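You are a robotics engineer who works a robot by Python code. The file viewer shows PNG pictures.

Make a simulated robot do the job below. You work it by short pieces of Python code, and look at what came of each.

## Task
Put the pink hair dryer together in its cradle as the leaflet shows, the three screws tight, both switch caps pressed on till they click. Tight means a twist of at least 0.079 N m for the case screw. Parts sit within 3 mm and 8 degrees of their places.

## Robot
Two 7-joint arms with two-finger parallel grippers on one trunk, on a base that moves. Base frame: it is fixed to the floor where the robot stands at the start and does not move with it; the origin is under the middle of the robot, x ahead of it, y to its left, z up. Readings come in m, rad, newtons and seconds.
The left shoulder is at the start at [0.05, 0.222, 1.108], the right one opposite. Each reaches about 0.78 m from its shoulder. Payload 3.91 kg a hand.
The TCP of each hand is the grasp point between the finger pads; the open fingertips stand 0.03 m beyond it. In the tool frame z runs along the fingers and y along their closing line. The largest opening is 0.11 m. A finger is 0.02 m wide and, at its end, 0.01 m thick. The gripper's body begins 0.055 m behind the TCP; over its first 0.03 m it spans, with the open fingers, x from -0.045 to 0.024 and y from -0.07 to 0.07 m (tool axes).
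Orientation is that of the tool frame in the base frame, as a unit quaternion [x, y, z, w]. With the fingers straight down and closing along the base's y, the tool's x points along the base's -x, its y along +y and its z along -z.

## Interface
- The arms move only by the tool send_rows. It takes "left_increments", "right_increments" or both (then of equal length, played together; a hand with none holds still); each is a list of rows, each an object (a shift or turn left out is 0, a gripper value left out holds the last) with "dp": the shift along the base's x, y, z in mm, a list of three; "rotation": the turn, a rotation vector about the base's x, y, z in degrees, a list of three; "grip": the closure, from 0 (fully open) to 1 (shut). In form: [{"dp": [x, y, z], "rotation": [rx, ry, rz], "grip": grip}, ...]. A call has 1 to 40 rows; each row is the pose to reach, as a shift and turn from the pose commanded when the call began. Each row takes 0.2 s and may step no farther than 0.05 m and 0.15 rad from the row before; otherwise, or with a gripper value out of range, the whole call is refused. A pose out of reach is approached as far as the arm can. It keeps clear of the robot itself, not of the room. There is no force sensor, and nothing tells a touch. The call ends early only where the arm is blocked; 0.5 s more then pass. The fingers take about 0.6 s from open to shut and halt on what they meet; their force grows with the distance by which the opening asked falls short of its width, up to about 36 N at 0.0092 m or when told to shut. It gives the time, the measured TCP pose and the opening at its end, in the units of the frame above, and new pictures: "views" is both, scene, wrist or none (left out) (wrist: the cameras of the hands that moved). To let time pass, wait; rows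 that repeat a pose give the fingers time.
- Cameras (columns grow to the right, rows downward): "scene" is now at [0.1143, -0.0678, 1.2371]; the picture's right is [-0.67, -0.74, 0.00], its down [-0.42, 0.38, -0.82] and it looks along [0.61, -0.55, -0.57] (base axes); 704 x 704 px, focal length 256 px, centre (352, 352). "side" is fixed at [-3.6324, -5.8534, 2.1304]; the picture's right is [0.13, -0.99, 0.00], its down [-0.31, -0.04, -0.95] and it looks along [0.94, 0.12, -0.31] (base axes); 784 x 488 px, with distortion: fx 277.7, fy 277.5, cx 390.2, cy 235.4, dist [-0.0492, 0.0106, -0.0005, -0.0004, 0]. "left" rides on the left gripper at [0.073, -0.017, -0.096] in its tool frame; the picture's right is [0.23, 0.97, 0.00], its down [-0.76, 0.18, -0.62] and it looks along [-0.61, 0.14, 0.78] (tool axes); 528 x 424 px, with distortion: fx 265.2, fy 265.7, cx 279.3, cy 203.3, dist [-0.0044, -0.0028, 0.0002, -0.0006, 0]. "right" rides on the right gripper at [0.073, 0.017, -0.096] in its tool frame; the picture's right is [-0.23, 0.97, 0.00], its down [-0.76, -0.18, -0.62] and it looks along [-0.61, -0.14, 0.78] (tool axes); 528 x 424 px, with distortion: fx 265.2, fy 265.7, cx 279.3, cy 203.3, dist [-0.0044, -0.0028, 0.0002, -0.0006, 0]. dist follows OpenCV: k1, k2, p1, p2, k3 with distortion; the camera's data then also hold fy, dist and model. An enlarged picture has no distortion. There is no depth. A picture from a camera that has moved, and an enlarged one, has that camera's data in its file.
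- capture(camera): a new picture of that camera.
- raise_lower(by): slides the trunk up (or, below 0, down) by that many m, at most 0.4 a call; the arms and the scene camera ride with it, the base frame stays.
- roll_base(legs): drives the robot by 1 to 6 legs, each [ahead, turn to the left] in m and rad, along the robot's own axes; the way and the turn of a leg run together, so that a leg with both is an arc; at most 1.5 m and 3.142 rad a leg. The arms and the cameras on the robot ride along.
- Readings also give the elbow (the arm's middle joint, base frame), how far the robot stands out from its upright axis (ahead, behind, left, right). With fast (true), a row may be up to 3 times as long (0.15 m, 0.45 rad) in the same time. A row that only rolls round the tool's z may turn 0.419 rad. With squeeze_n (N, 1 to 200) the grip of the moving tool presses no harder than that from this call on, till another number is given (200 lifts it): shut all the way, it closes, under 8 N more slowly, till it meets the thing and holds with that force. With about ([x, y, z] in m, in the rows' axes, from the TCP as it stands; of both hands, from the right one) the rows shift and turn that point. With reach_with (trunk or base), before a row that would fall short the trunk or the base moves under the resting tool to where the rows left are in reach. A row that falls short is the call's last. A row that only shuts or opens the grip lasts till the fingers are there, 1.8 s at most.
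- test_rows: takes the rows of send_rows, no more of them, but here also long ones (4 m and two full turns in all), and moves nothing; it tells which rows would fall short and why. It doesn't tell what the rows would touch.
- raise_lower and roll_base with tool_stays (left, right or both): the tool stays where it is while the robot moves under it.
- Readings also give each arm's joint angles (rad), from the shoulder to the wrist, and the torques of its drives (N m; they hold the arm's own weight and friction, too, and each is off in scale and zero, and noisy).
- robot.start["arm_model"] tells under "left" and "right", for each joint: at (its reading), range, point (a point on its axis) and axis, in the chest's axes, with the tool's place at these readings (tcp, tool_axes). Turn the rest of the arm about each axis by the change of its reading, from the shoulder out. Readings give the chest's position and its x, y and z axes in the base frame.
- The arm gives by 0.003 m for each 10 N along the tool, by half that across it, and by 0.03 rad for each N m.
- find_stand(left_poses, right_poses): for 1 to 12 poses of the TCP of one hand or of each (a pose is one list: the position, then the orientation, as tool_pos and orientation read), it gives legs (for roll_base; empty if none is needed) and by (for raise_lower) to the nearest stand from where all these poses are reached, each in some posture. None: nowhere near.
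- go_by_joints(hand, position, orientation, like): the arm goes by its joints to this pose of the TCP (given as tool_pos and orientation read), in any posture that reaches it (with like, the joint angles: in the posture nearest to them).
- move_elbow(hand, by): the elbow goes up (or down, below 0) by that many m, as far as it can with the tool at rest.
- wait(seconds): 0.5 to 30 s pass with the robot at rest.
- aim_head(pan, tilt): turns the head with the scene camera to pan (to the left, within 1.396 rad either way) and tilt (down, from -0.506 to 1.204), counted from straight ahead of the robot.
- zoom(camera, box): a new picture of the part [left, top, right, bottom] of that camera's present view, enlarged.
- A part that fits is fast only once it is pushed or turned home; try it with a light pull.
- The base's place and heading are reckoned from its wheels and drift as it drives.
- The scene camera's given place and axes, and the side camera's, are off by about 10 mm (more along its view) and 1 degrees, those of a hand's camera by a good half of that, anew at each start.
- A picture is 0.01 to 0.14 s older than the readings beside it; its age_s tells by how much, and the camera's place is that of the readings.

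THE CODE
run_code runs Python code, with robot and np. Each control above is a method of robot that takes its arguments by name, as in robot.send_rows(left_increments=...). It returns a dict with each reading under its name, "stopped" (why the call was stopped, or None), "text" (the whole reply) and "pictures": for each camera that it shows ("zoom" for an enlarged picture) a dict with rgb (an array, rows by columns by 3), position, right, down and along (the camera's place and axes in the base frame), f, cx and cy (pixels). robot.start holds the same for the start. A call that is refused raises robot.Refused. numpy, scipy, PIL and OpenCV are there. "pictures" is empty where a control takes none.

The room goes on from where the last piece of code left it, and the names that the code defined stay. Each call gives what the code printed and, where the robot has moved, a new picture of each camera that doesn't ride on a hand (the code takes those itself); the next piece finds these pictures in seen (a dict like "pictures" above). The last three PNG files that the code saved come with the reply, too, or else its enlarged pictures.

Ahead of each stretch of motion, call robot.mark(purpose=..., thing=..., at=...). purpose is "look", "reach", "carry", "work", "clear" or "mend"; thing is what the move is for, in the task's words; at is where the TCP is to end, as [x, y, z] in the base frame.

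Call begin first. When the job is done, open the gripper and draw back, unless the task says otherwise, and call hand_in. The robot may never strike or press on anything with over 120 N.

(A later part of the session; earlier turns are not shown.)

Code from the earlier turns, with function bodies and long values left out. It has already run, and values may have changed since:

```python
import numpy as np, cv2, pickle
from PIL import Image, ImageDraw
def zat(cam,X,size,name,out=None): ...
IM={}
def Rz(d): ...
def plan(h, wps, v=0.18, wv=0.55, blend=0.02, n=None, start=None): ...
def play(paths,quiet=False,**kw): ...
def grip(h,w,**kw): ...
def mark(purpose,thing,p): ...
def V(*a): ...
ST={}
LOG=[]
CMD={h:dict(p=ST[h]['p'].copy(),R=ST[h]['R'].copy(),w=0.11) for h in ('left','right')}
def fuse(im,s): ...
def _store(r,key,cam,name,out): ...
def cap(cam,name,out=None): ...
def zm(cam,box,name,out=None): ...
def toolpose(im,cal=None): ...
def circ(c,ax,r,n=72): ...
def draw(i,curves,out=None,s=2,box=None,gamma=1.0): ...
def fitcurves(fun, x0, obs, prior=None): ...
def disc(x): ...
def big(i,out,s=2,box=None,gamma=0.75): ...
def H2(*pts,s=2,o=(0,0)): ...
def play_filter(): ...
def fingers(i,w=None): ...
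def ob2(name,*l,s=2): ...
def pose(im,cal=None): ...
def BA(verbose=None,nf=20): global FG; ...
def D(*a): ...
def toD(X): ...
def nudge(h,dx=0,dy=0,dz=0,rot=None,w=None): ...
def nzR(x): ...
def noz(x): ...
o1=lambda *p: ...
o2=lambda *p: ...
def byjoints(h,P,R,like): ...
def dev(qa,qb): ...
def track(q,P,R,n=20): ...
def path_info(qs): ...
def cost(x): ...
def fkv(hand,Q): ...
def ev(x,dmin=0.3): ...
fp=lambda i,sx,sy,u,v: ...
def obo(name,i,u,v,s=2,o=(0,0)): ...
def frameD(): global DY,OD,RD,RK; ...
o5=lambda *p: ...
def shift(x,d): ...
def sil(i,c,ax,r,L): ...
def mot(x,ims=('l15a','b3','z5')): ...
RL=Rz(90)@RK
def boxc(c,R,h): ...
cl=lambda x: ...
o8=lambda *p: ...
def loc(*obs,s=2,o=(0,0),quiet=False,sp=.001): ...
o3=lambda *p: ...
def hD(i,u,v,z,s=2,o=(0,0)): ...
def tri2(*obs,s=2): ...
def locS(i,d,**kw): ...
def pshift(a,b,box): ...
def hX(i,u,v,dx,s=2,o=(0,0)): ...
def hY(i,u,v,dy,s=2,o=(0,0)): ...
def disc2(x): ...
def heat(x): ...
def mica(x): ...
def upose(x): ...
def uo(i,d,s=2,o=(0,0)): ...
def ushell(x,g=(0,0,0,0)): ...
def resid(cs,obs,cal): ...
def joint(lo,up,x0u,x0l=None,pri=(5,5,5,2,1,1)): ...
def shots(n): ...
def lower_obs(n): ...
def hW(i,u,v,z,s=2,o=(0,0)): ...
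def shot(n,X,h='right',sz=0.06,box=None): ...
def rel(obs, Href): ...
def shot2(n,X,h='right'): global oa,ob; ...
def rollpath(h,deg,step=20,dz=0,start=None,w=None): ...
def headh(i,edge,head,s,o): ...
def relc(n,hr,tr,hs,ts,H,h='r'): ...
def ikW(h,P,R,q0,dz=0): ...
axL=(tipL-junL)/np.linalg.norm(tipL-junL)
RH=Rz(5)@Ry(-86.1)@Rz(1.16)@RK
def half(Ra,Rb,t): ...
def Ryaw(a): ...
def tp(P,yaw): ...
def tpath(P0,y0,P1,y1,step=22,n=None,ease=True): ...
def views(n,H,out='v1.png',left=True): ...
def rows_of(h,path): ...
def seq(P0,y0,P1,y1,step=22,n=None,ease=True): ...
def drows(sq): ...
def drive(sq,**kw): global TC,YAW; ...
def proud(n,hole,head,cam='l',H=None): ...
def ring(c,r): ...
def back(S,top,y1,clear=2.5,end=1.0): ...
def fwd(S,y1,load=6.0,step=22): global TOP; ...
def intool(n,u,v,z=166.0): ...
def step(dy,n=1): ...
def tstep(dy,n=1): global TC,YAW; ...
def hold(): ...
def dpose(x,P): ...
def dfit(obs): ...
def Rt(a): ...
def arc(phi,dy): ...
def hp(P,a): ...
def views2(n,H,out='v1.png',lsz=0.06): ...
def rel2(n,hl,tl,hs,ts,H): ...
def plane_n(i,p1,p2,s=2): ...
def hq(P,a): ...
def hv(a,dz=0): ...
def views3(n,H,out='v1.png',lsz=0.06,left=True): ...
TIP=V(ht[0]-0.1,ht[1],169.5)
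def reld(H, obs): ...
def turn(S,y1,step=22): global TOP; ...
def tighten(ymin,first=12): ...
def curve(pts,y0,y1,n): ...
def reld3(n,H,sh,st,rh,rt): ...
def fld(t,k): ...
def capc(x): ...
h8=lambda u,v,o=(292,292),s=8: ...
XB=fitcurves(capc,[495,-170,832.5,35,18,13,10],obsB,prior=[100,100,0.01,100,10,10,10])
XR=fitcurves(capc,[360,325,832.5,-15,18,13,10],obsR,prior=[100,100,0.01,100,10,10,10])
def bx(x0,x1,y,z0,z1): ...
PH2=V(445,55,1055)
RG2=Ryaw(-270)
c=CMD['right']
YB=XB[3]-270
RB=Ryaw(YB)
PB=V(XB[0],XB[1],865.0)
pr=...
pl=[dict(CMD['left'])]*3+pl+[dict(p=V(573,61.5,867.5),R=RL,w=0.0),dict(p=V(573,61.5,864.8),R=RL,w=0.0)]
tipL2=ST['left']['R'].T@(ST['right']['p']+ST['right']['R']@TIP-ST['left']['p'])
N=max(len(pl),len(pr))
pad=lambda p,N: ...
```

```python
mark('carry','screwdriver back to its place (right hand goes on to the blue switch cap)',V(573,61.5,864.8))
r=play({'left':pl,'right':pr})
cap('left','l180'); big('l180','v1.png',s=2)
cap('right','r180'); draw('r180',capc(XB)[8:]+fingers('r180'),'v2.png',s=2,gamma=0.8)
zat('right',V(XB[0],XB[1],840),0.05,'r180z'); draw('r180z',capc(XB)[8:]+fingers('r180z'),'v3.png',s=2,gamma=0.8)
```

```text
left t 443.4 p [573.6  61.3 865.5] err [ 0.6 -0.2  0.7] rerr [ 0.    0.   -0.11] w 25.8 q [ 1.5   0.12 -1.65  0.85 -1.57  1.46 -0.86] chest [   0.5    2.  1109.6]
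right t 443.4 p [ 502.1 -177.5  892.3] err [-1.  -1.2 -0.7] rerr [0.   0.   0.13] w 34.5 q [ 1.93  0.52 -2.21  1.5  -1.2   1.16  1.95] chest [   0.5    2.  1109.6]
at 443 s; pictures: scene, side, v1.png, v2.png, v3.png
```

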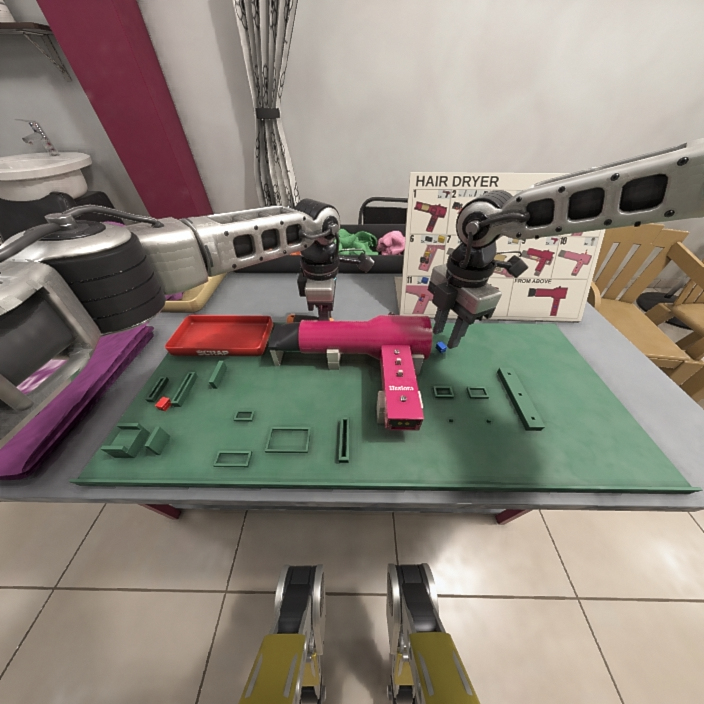

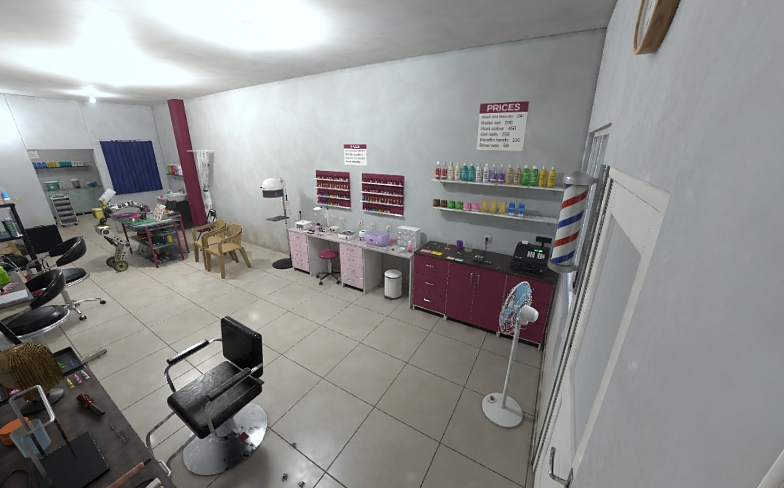

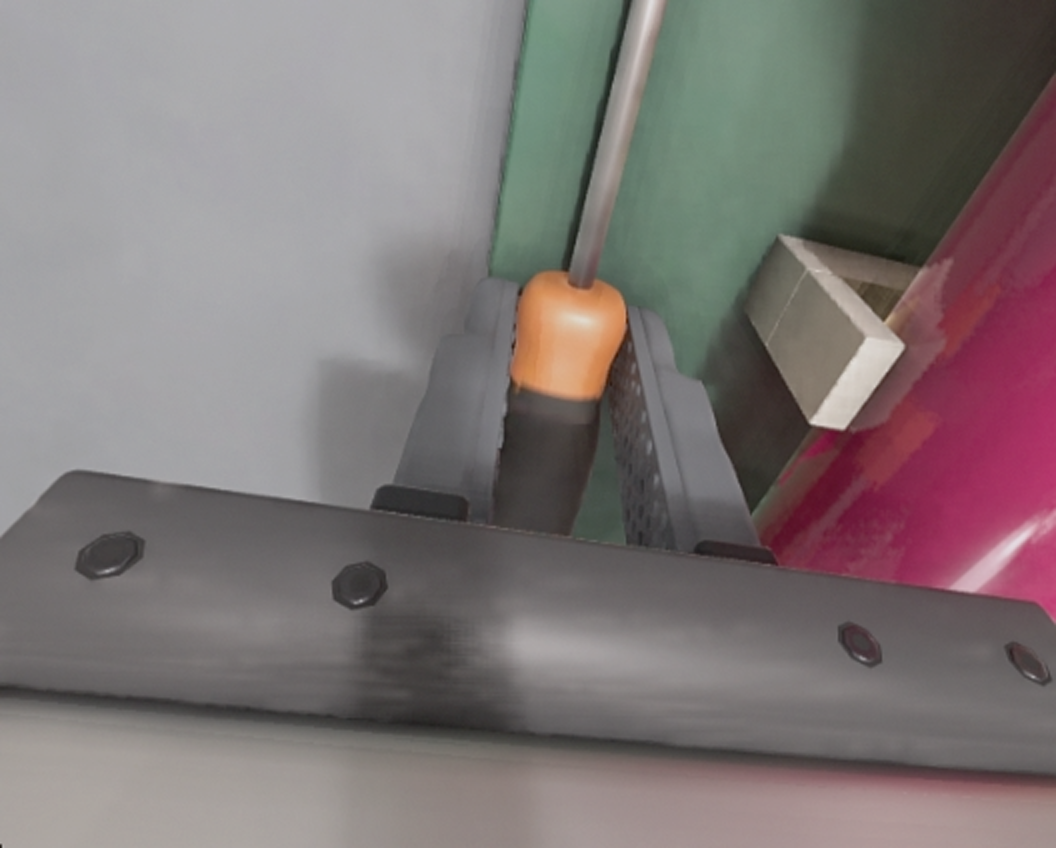

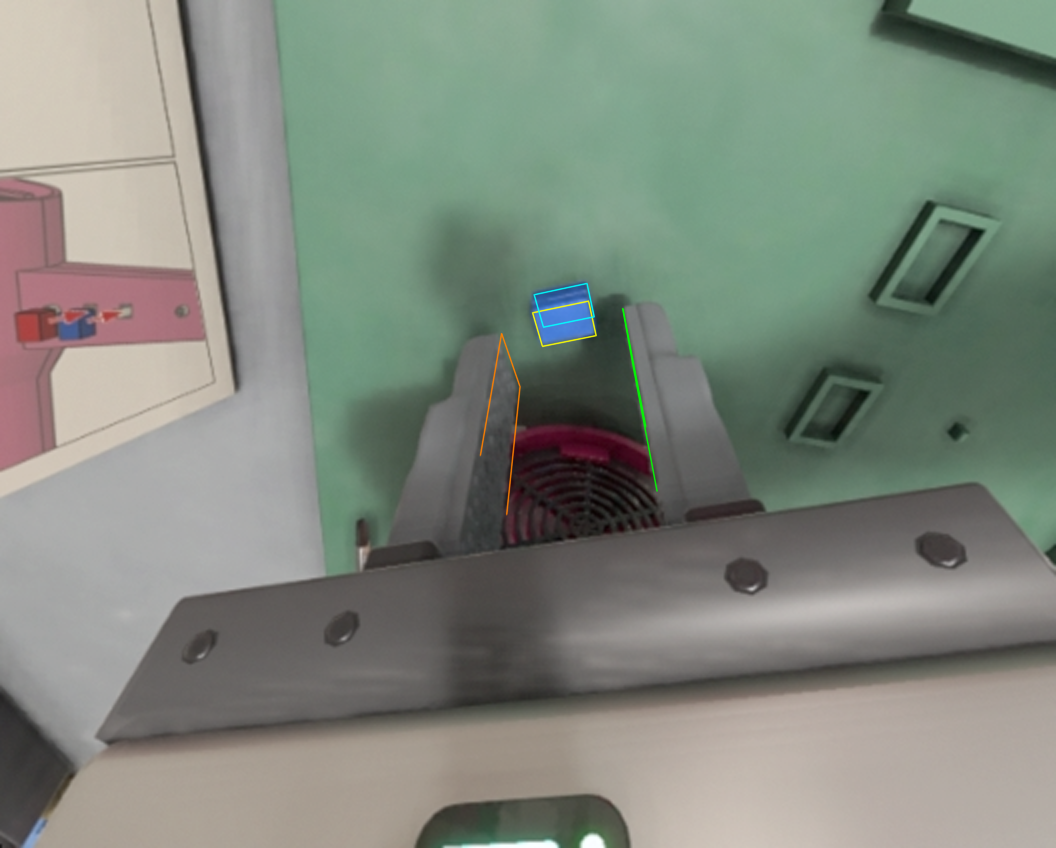

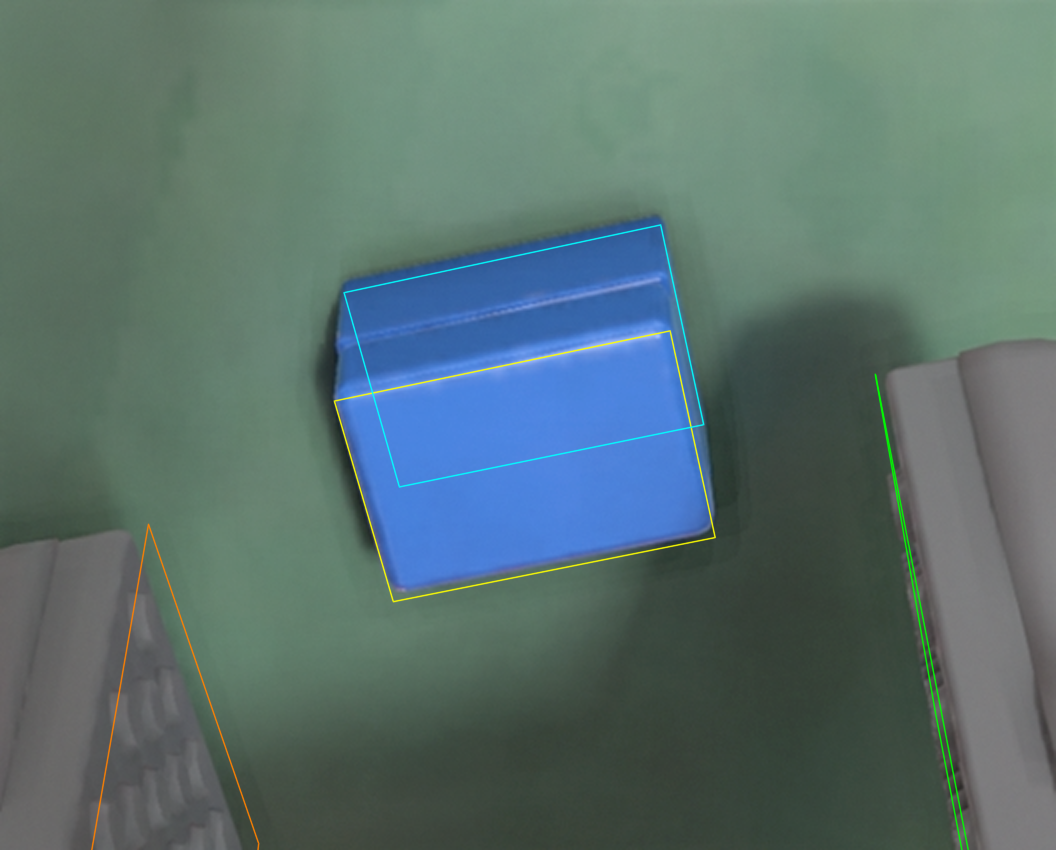

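```python
for t in LOG:
    ts=fld(t,'time_s')
    if ts and (261<ts<264 or ts>443): print(ts,fld(t,'left_tool_pos'),fld(t,'left_joint torques'),fld(t,'left_width'))
print([k for k in IM if k[1:4] in ('119','120','121','122','123')])
zm('scene',[240,290,357,407],'s180n')
a=draw('s108a',[],None,s=1.1,gamma=0.6); b=draw('s180n',[],None,s=1.1,gamma=0.6)
Image.fromarray(np.hstack([a,b])).save('v1.png')
a=draw('s108a',[],None,s=3,box=[130,140,430,420],gamma=0.5); b=draw('s180n',[],None,s=3,box=[130,140,430,420],gamma=0.5)
Image.fromarray(np.hstack([a,b])).save('v2.png')
```

```text
261.5 [0.7207, -0.5096, 0.8912] [14.96, 0.59, 4.09, -1.03, -0.01, -0.05, -0.08] 0.0443
262.8 [0.7206, -0.5088, 0.8658] [15.35, -0.16, 3.99, -0.86, 0.0, -0.05, -0.07] 0.0412
263.8 [0.7204, -0.5089, 0.8659] [15.14, 0.03, 4.0, -0.83, 0.0, -0.07, -0.08] 0.0267
443.4 [0.7205, -0.5106, 0.8655] [13.63, -0.15, 3.54, 0.31, 0.09, -0.15, -0.03] 0.0258
['r119', 's119', 'S119', 'r120', 's120', 'r121', 's121', 'r122', 's122', 's122b', 'L122', 'R122', 'r122t', 's122t', 'l122', 's123', 'R123', 'L123']
at 443 s; pictures: v1.png, v2.png
```

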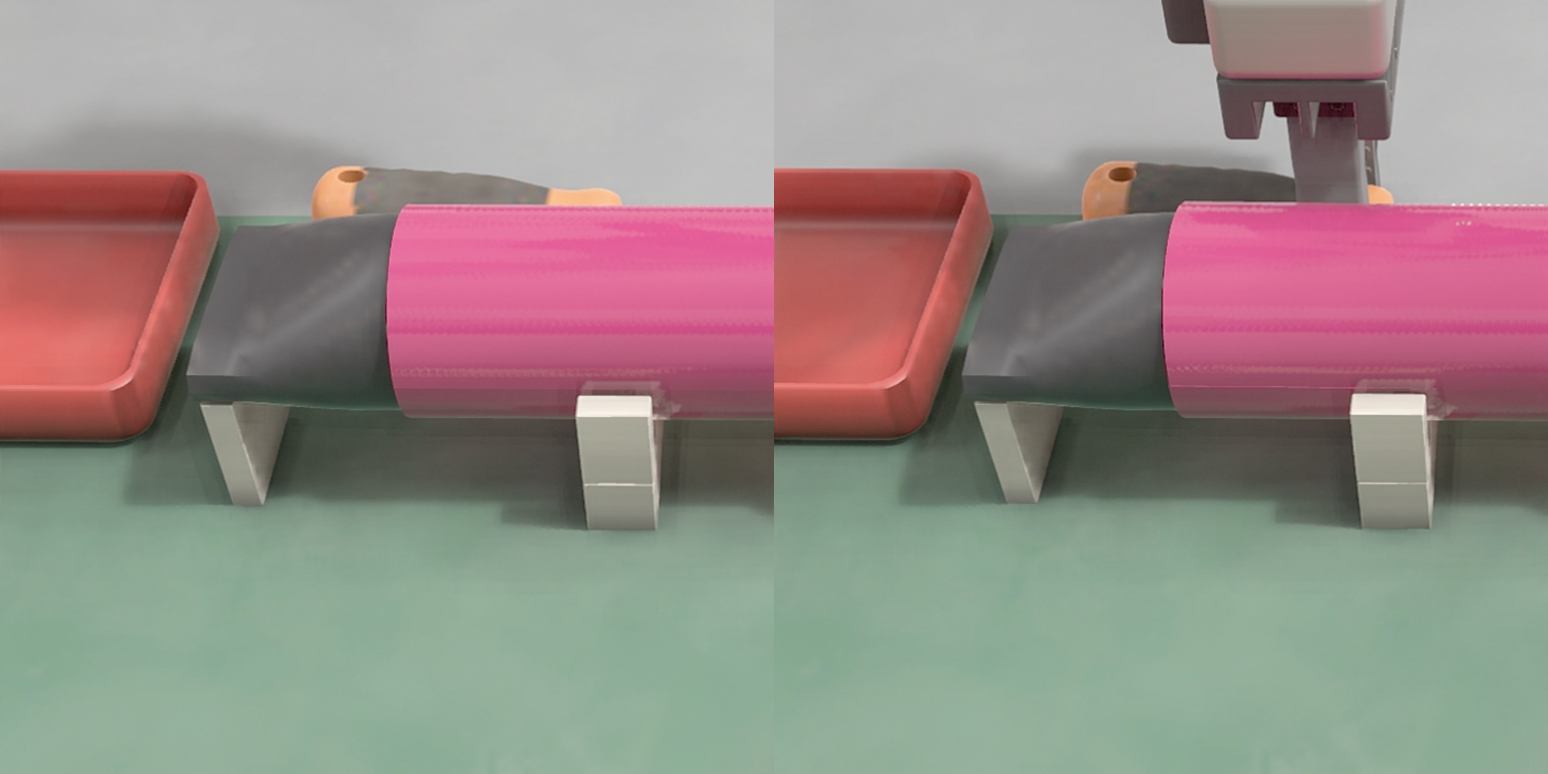

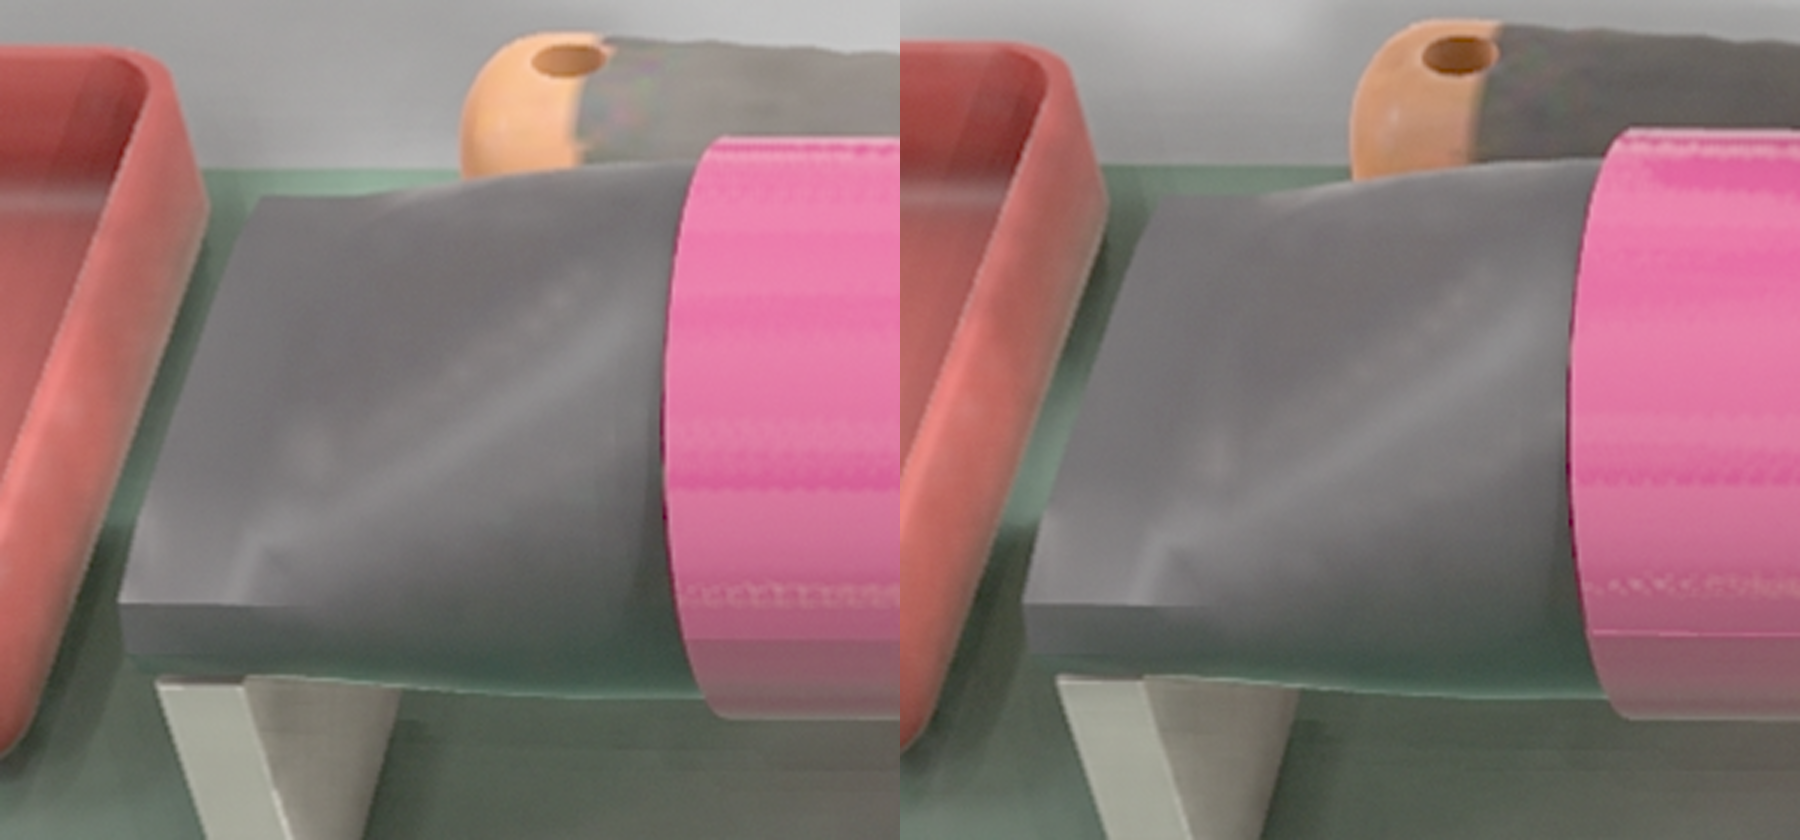

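```python
PB=V(XB[0]+0.4,XB[1]-0.2,865.0)
YR=XR[3]+90; RRd=Ryaw(YR)
ac=Rz(XR[3])@np.array([0,1,0.]); PR=V(XR[0],XR[1],865.0)+ac*0.003
print(YR,PR*1e3)
c=CMD['left']
pl0=[dict(p=c['p'],R=RL,w=w) for w in (0.034,0.041,0.041)]
pl1=plan('left',[(V(573,62,915),RL,0.041),(V(560,90,985),RL,0.04),(V(430,270,965),half(RL,RRd,0.8),0.034),(PR+V(0,0,65),RRd,0.028),(PR+V(0,0,30),RRd,0.028)],v=0.2,start=pl0[-1])
pl=pl0+pl1
pr=plan('right',[(PB,RB,0.030)],v=0.04)
print(len(pl),len(pr))
for a in pl: print((a['p']*1e3).round(),round(a['w'],3))
N=max(len(pl),len(pr))
t=robot.test_rows(left_increments=rows_of('left',pad(pl,N)),right_increments=rows_of('right',pad(pr,N)))['text']; print(t)
```

```text
75.46363762837908 [374.9863 324.9659 865.    ]
17 6
[573.  62. 865.] 0.034
[573.  62. 865.] 0.041
[573.  62. 865.] 0.041
[573.  62. 875.] 0.041
[573.  62. 904.] 0.041
[568.  72. 941.] 0.041
[561.  87. 975.] 0.04
[543. 114. 982.] 0.039
[520. 146. 979.] 0.038
[497. 177. 975.] 0.037
[474. 209. 972.] 0.036
[451. 241. 968.] 0.035
[428. 271. 963.] 0.034
[403. 297. 948.] 0.031
[380. 320. 930.] 0.028
[375. 325. 905.] 0.028
[375. 325. 895.] 0.028
every row is in reach
at 443 s; pictures: scene, side
```

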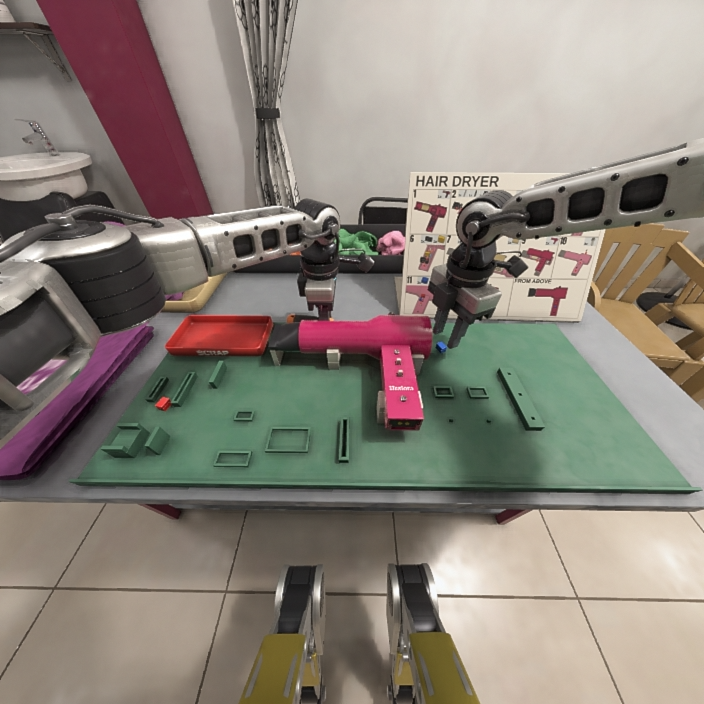

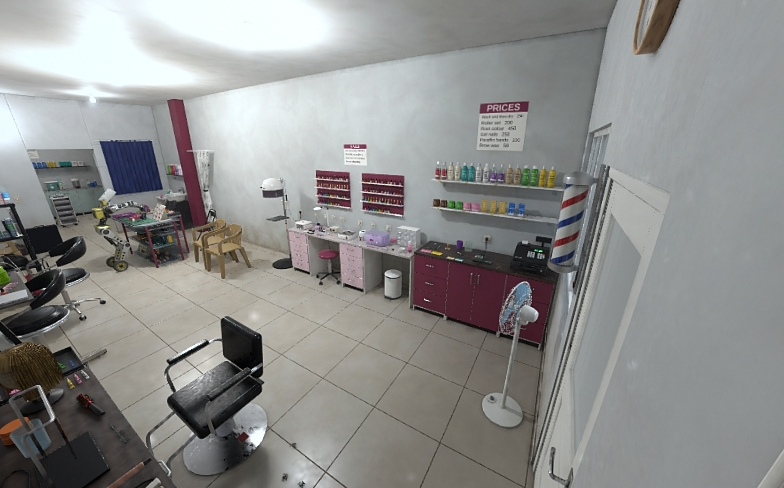

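```python
mark('reach','blue switch cap (left hand lets go of the screwdriver and goes to the red switch cap)',PB)
r=play({'left':pl,'right':pr})
zat('right',V(XB[0],XB[1],840),0.05,'r181z'); draw('r181z',capc(XB)[8:]+fingers('r181z'),'v1.png',s=2,gamma=0.8)
zat('left',V(XR[0],XR[1],840),0.08,'l181z'); draw('l181z',capc(XR)[8:]+fingers('l181z'),'v2.png',s=2,gamma=0.8)
zm('scene',[260,270,460,390],'s181'); big('s181','v3.png',s=2)
```

```text
left t 447.2 p [373.3 323.8 895.4] err [-1.7 -1.1  0.4] rerr [-0.25  0.06  0.  ] w 28.4 q [ 1.54  1.3  -1.62  2.04 -1.61  1.5  -1.08] chest [   0.3    0.1 1110.2]
right t 447.2 p [ 503.6 -176.   864.6] err [ 0.   0.6 -0.4] rerr [-0.11  0.04  0.13] w 30.1 q [ 1.86  0.51 -2.21  1.48 -1.24  1.12  1.96] chest [   0.3    0.1 1110.2]
at 447 s; pictures: scene, side, v1.png, v2.png, v3.png
```

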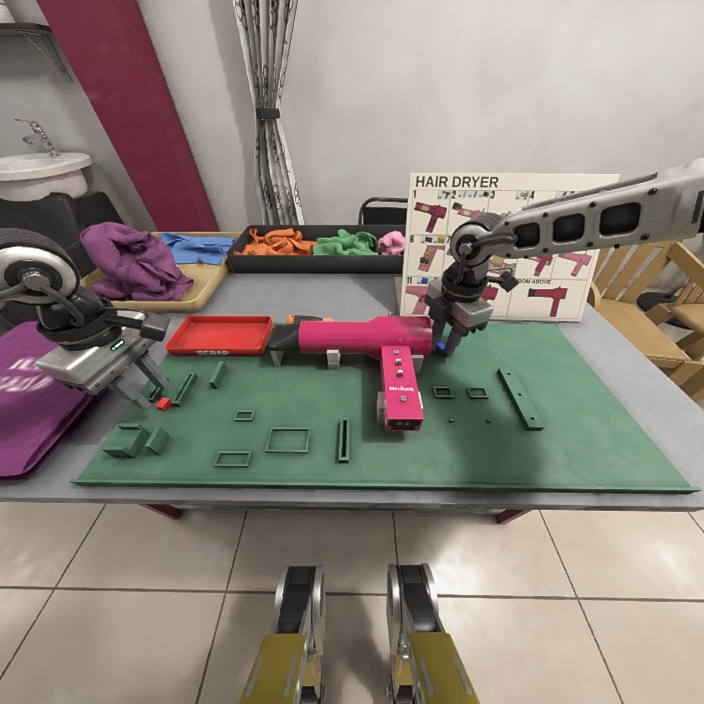

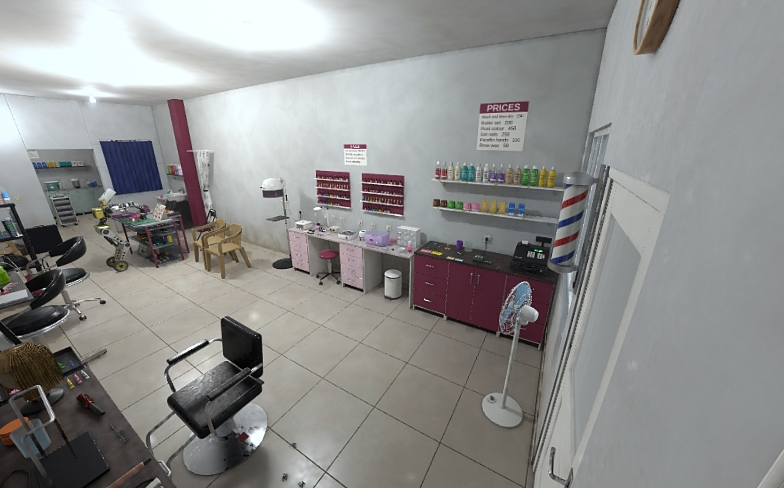

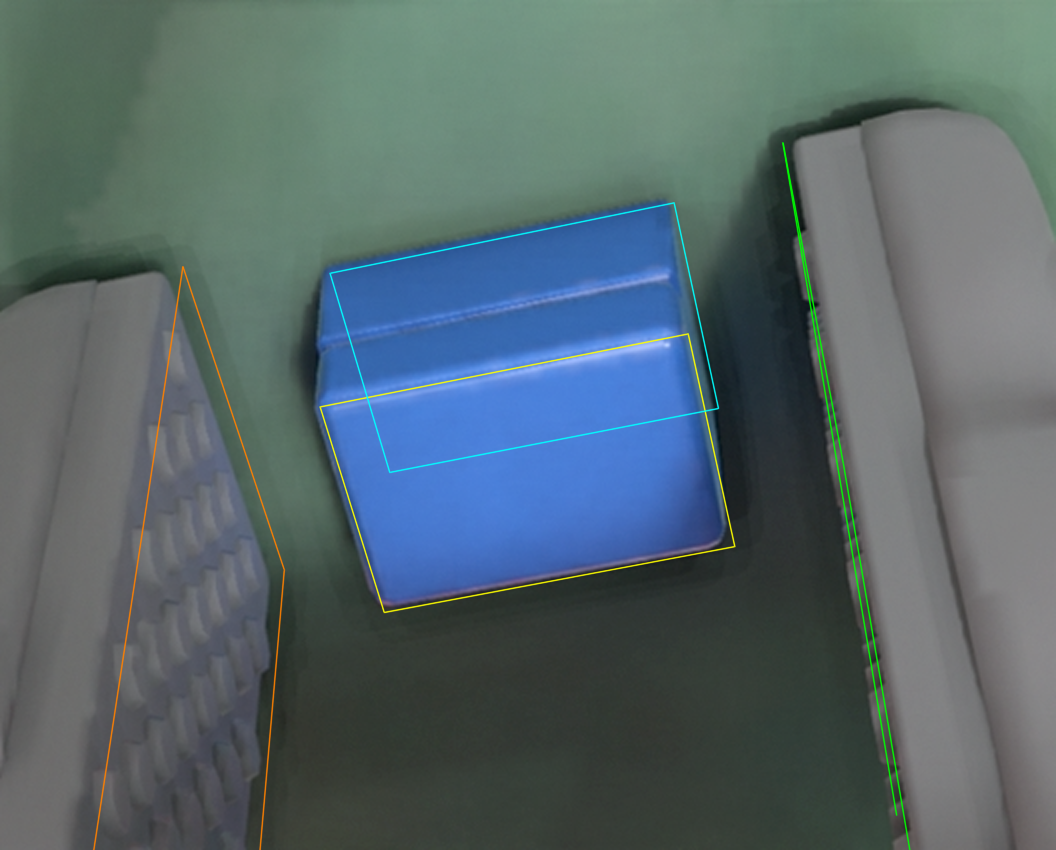

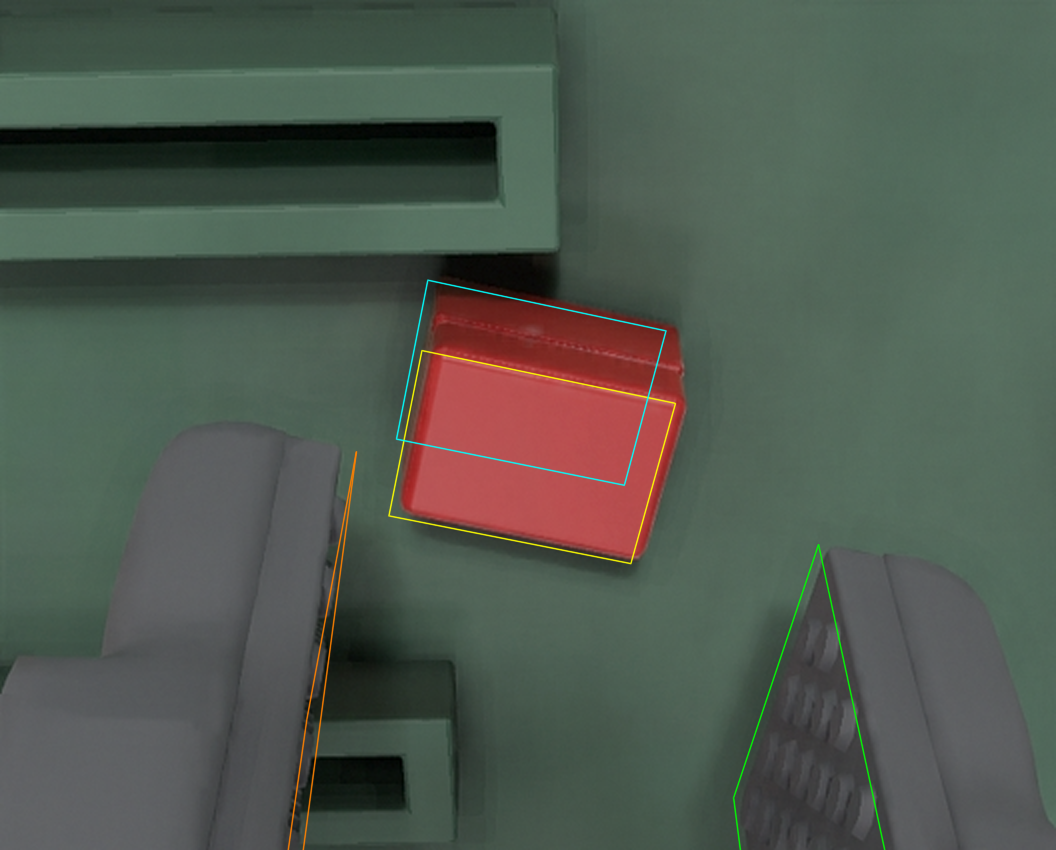

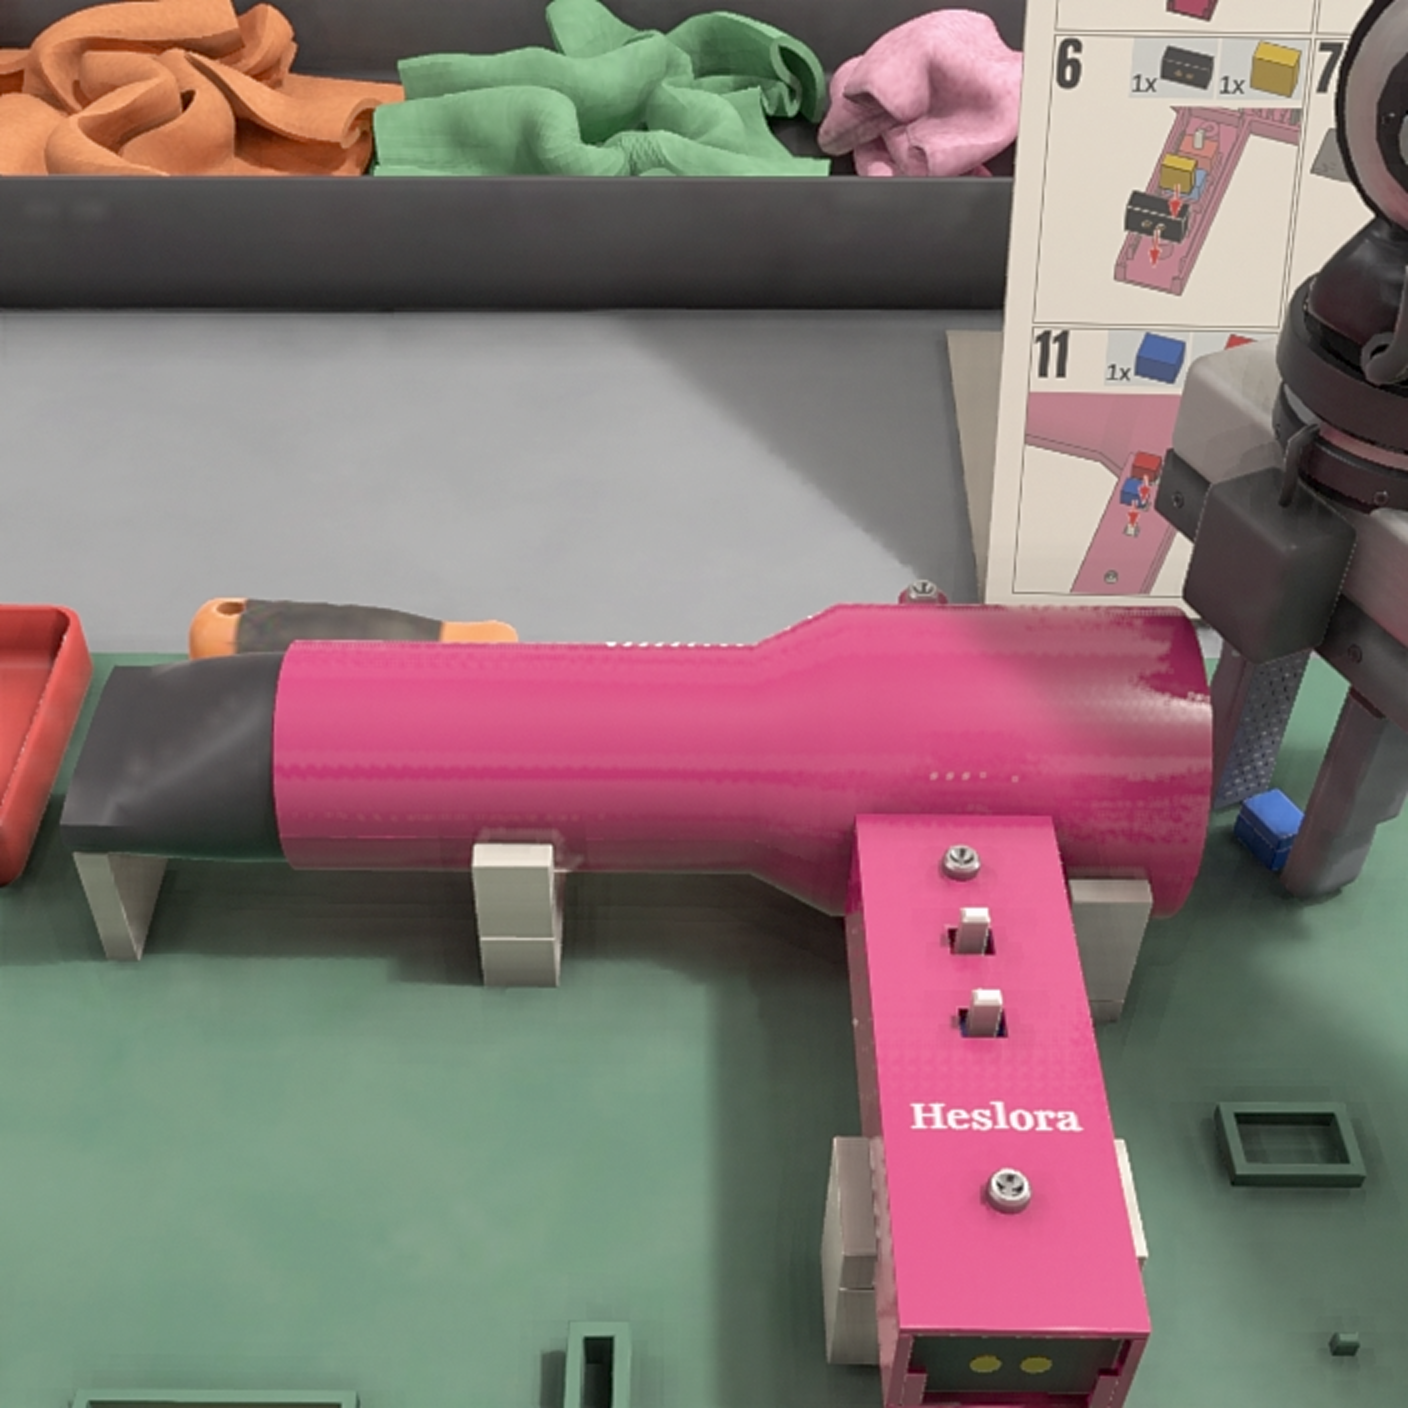

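```python
print([hW('l181z',u,v,z).round(1) for u,v,z in [(557,250,842.5),(100,259,842.5),(457,662,832.5),(545,455,845)]])
PR=V(374.6,325.4,865.0)
pl=plan('left',[(PR,RRd,0.028)],v=0.04)
pr=[dict(p=CMD['right']['p'],R=RB,w=0.0)]*len(pl)
mark('reach','blue switch cap in the right hand, red switch cap in the left',PR)
r=play({'left':pl,'right':pr},squeeze_n=30)
zat('right',V(XB[0],XB[1],840),0.05,'r182z'); draw('r182z',capc(XB)[8:],'v1.png',s=2,gamma=0.8)
zat('left',V(XR[0],XR[1],840),0.08,'l182z'); draw('l182z',capc(XR)[8:]+fingers('l182z'),'v2.png',s=2,gamma=0.7)
```

```text
[array([371.9, 308.2, 842.5]), array([402.2, 307.7, 842.5]), array([380.8, 345.3, 832.5]), array([373.1, 321.7, 845. ])]
left t 448.8 p [374.1 323.7 865.9] err [-0.5 -1.7  0.9] rerr [-0.25  0.06  0.  ] w 28.4 q [ 1.47  1.29 -1.65  2.02 -1.67  1.43 -1.08] chest [   0.2    0.2 1110.2]
right t 448.8 p [ 503.5 -175.9  864.7] err [-0.   0.7 -0.3] rerr [-0.11  0.04  0.13] w 17.6 q [ 1.86  0.51 -2.21  1.48 -1.24  1.12  1.96] chest [   0.2    0.2 1110.2]
at 449 s; pictures: scene, side, v1.png, v2.png
```

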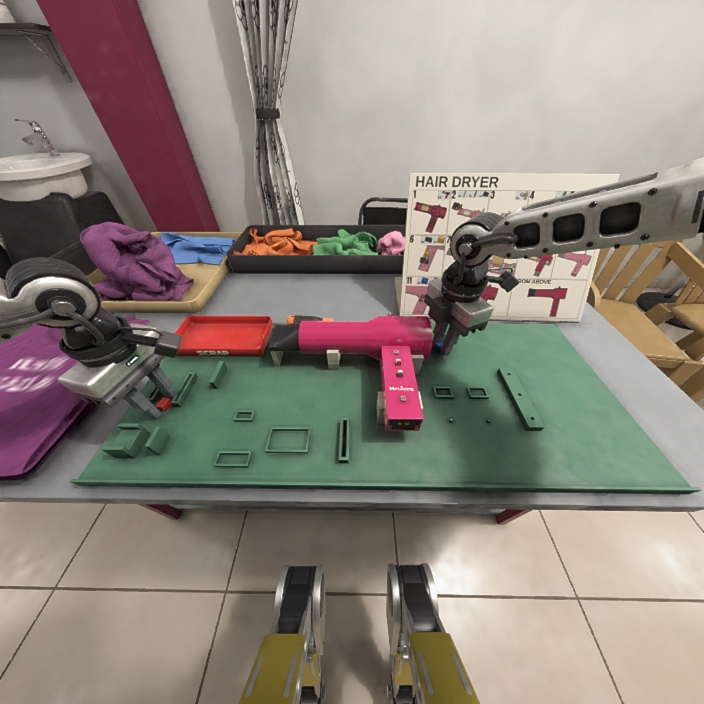

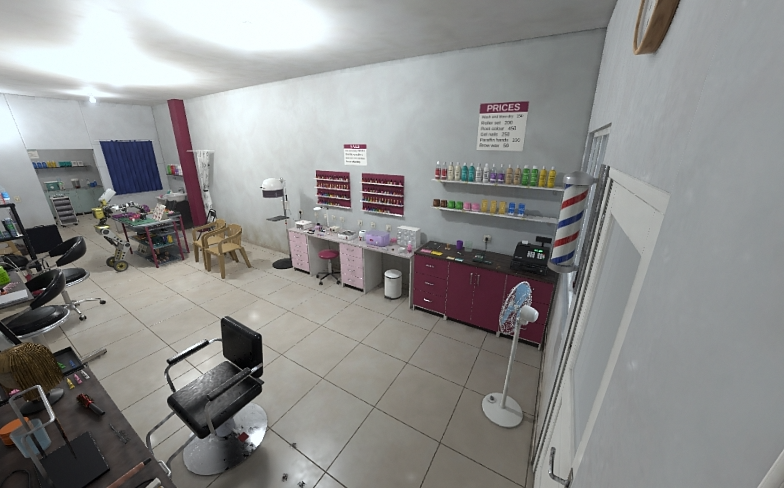

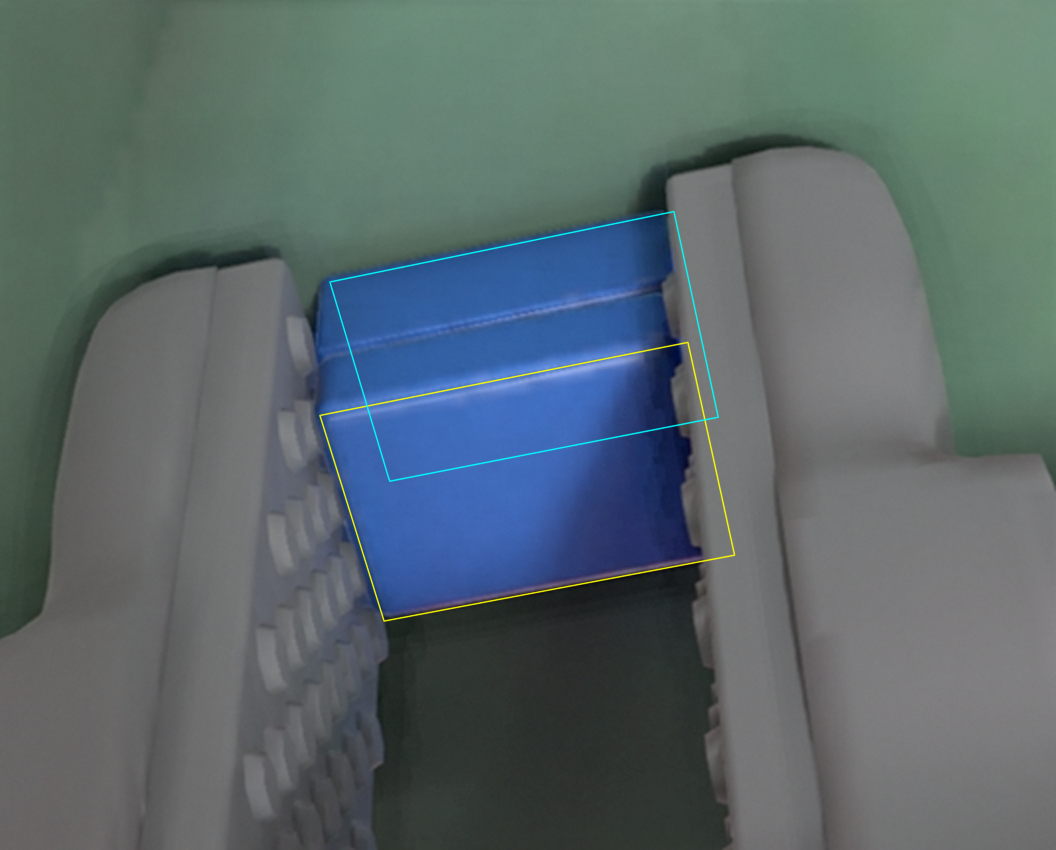

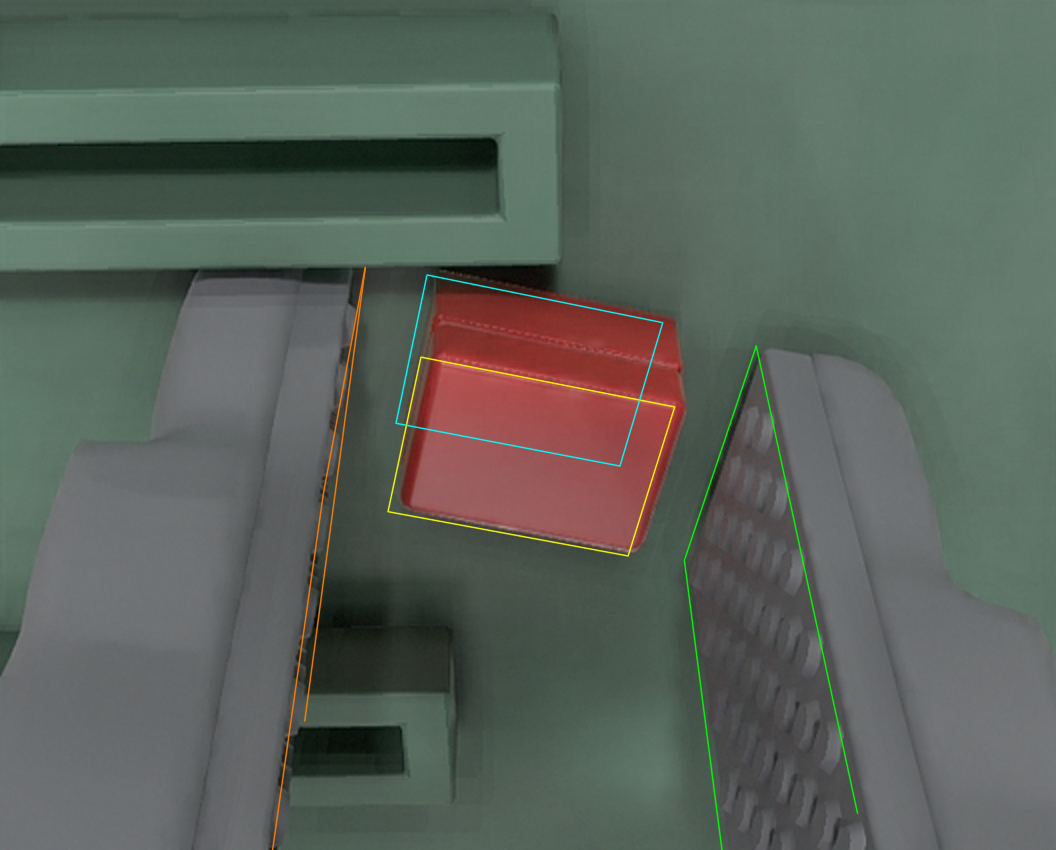

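```python
RCB=Ryaw(-181.5); HB=V(384.4,-67.4,953.0)
pr=plan('right',[(PB+V(0,-1,45),RB,0.0),(V(480,-165,962),half(RB,RCB,0.35),0.0),(V(400,-82,968),RCB,0.0),(HB+V(0,0,6),RCB,0.0),(HB,RCB,0.0)],v=0.15)
pl=[dict(p=CMD['left']['p'],R=RRd,w=0.0)]*len(pr)
for a in pr: print((a['p']*1e3).round(),end=' ')
t=robot.test_rows(right_increments=rows_of('right',pr))['text']; print(t)
if 'every row' in t:
    mark('carry','blue switch cap onto the blue switch',V(384.4,-67.4,933))
    r=play({'left':pl,'right':pr},squeeze_n=30)
    zat('right',V(385,-67.5,915),0.06,'r183'); big('r183','v1.png',s=2)
    zat('scene',V(385,-67.5,915),0.1,'s183'); draw('s183',[],'v2.png',s=5,box=[240,230,464,460],gamma=0.7)
    zat('left',V(XR[0],XR[1],840),0.06,'l183z'); draw('l183z',capc(XR)[8:],'v3.png',s=2,gamma=0.7)
```

```text
[ 504. -177.  872.] [ 503. -177.  894.] [ 500. -176.  916.] [ 494. -173.  931.] [ 488. -169.  945.] [ 481. -165.  958.] [ 471. -155.  963.] [ 459. -143.  964.] [ 447. -131.  964.] [ 435. -119.  965.] [ 424. -106.  966.] [412. -94. 967.] [399. -81. 966.] [388. -71. 957.] [384. -67. 953.] every row is in reach
left t 452.3 p [374.2 323.7 865.8] err [-0.4 -1.7  0.8] rerr [-0.32 -0.02  0.  ] w 17.7 q [ 1.52  1.29 -1.7   2.02 -1.66  1.42 -1.08] chest [   1.1    0.6 1110. ]
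right t 452.3 p [384.9 -66.4 952.9] err [ 0.5  1.  -0.1] rerr [0.11 0.02 0.01] w 17.6 q [ 2.03  0.44 -1.98  1.92 -1.23  1.25  1.36] chest [   1.1    0.6 1110. ]
at 452 s; pictures: scene, side, v1.png, v2.png, v3.png
```

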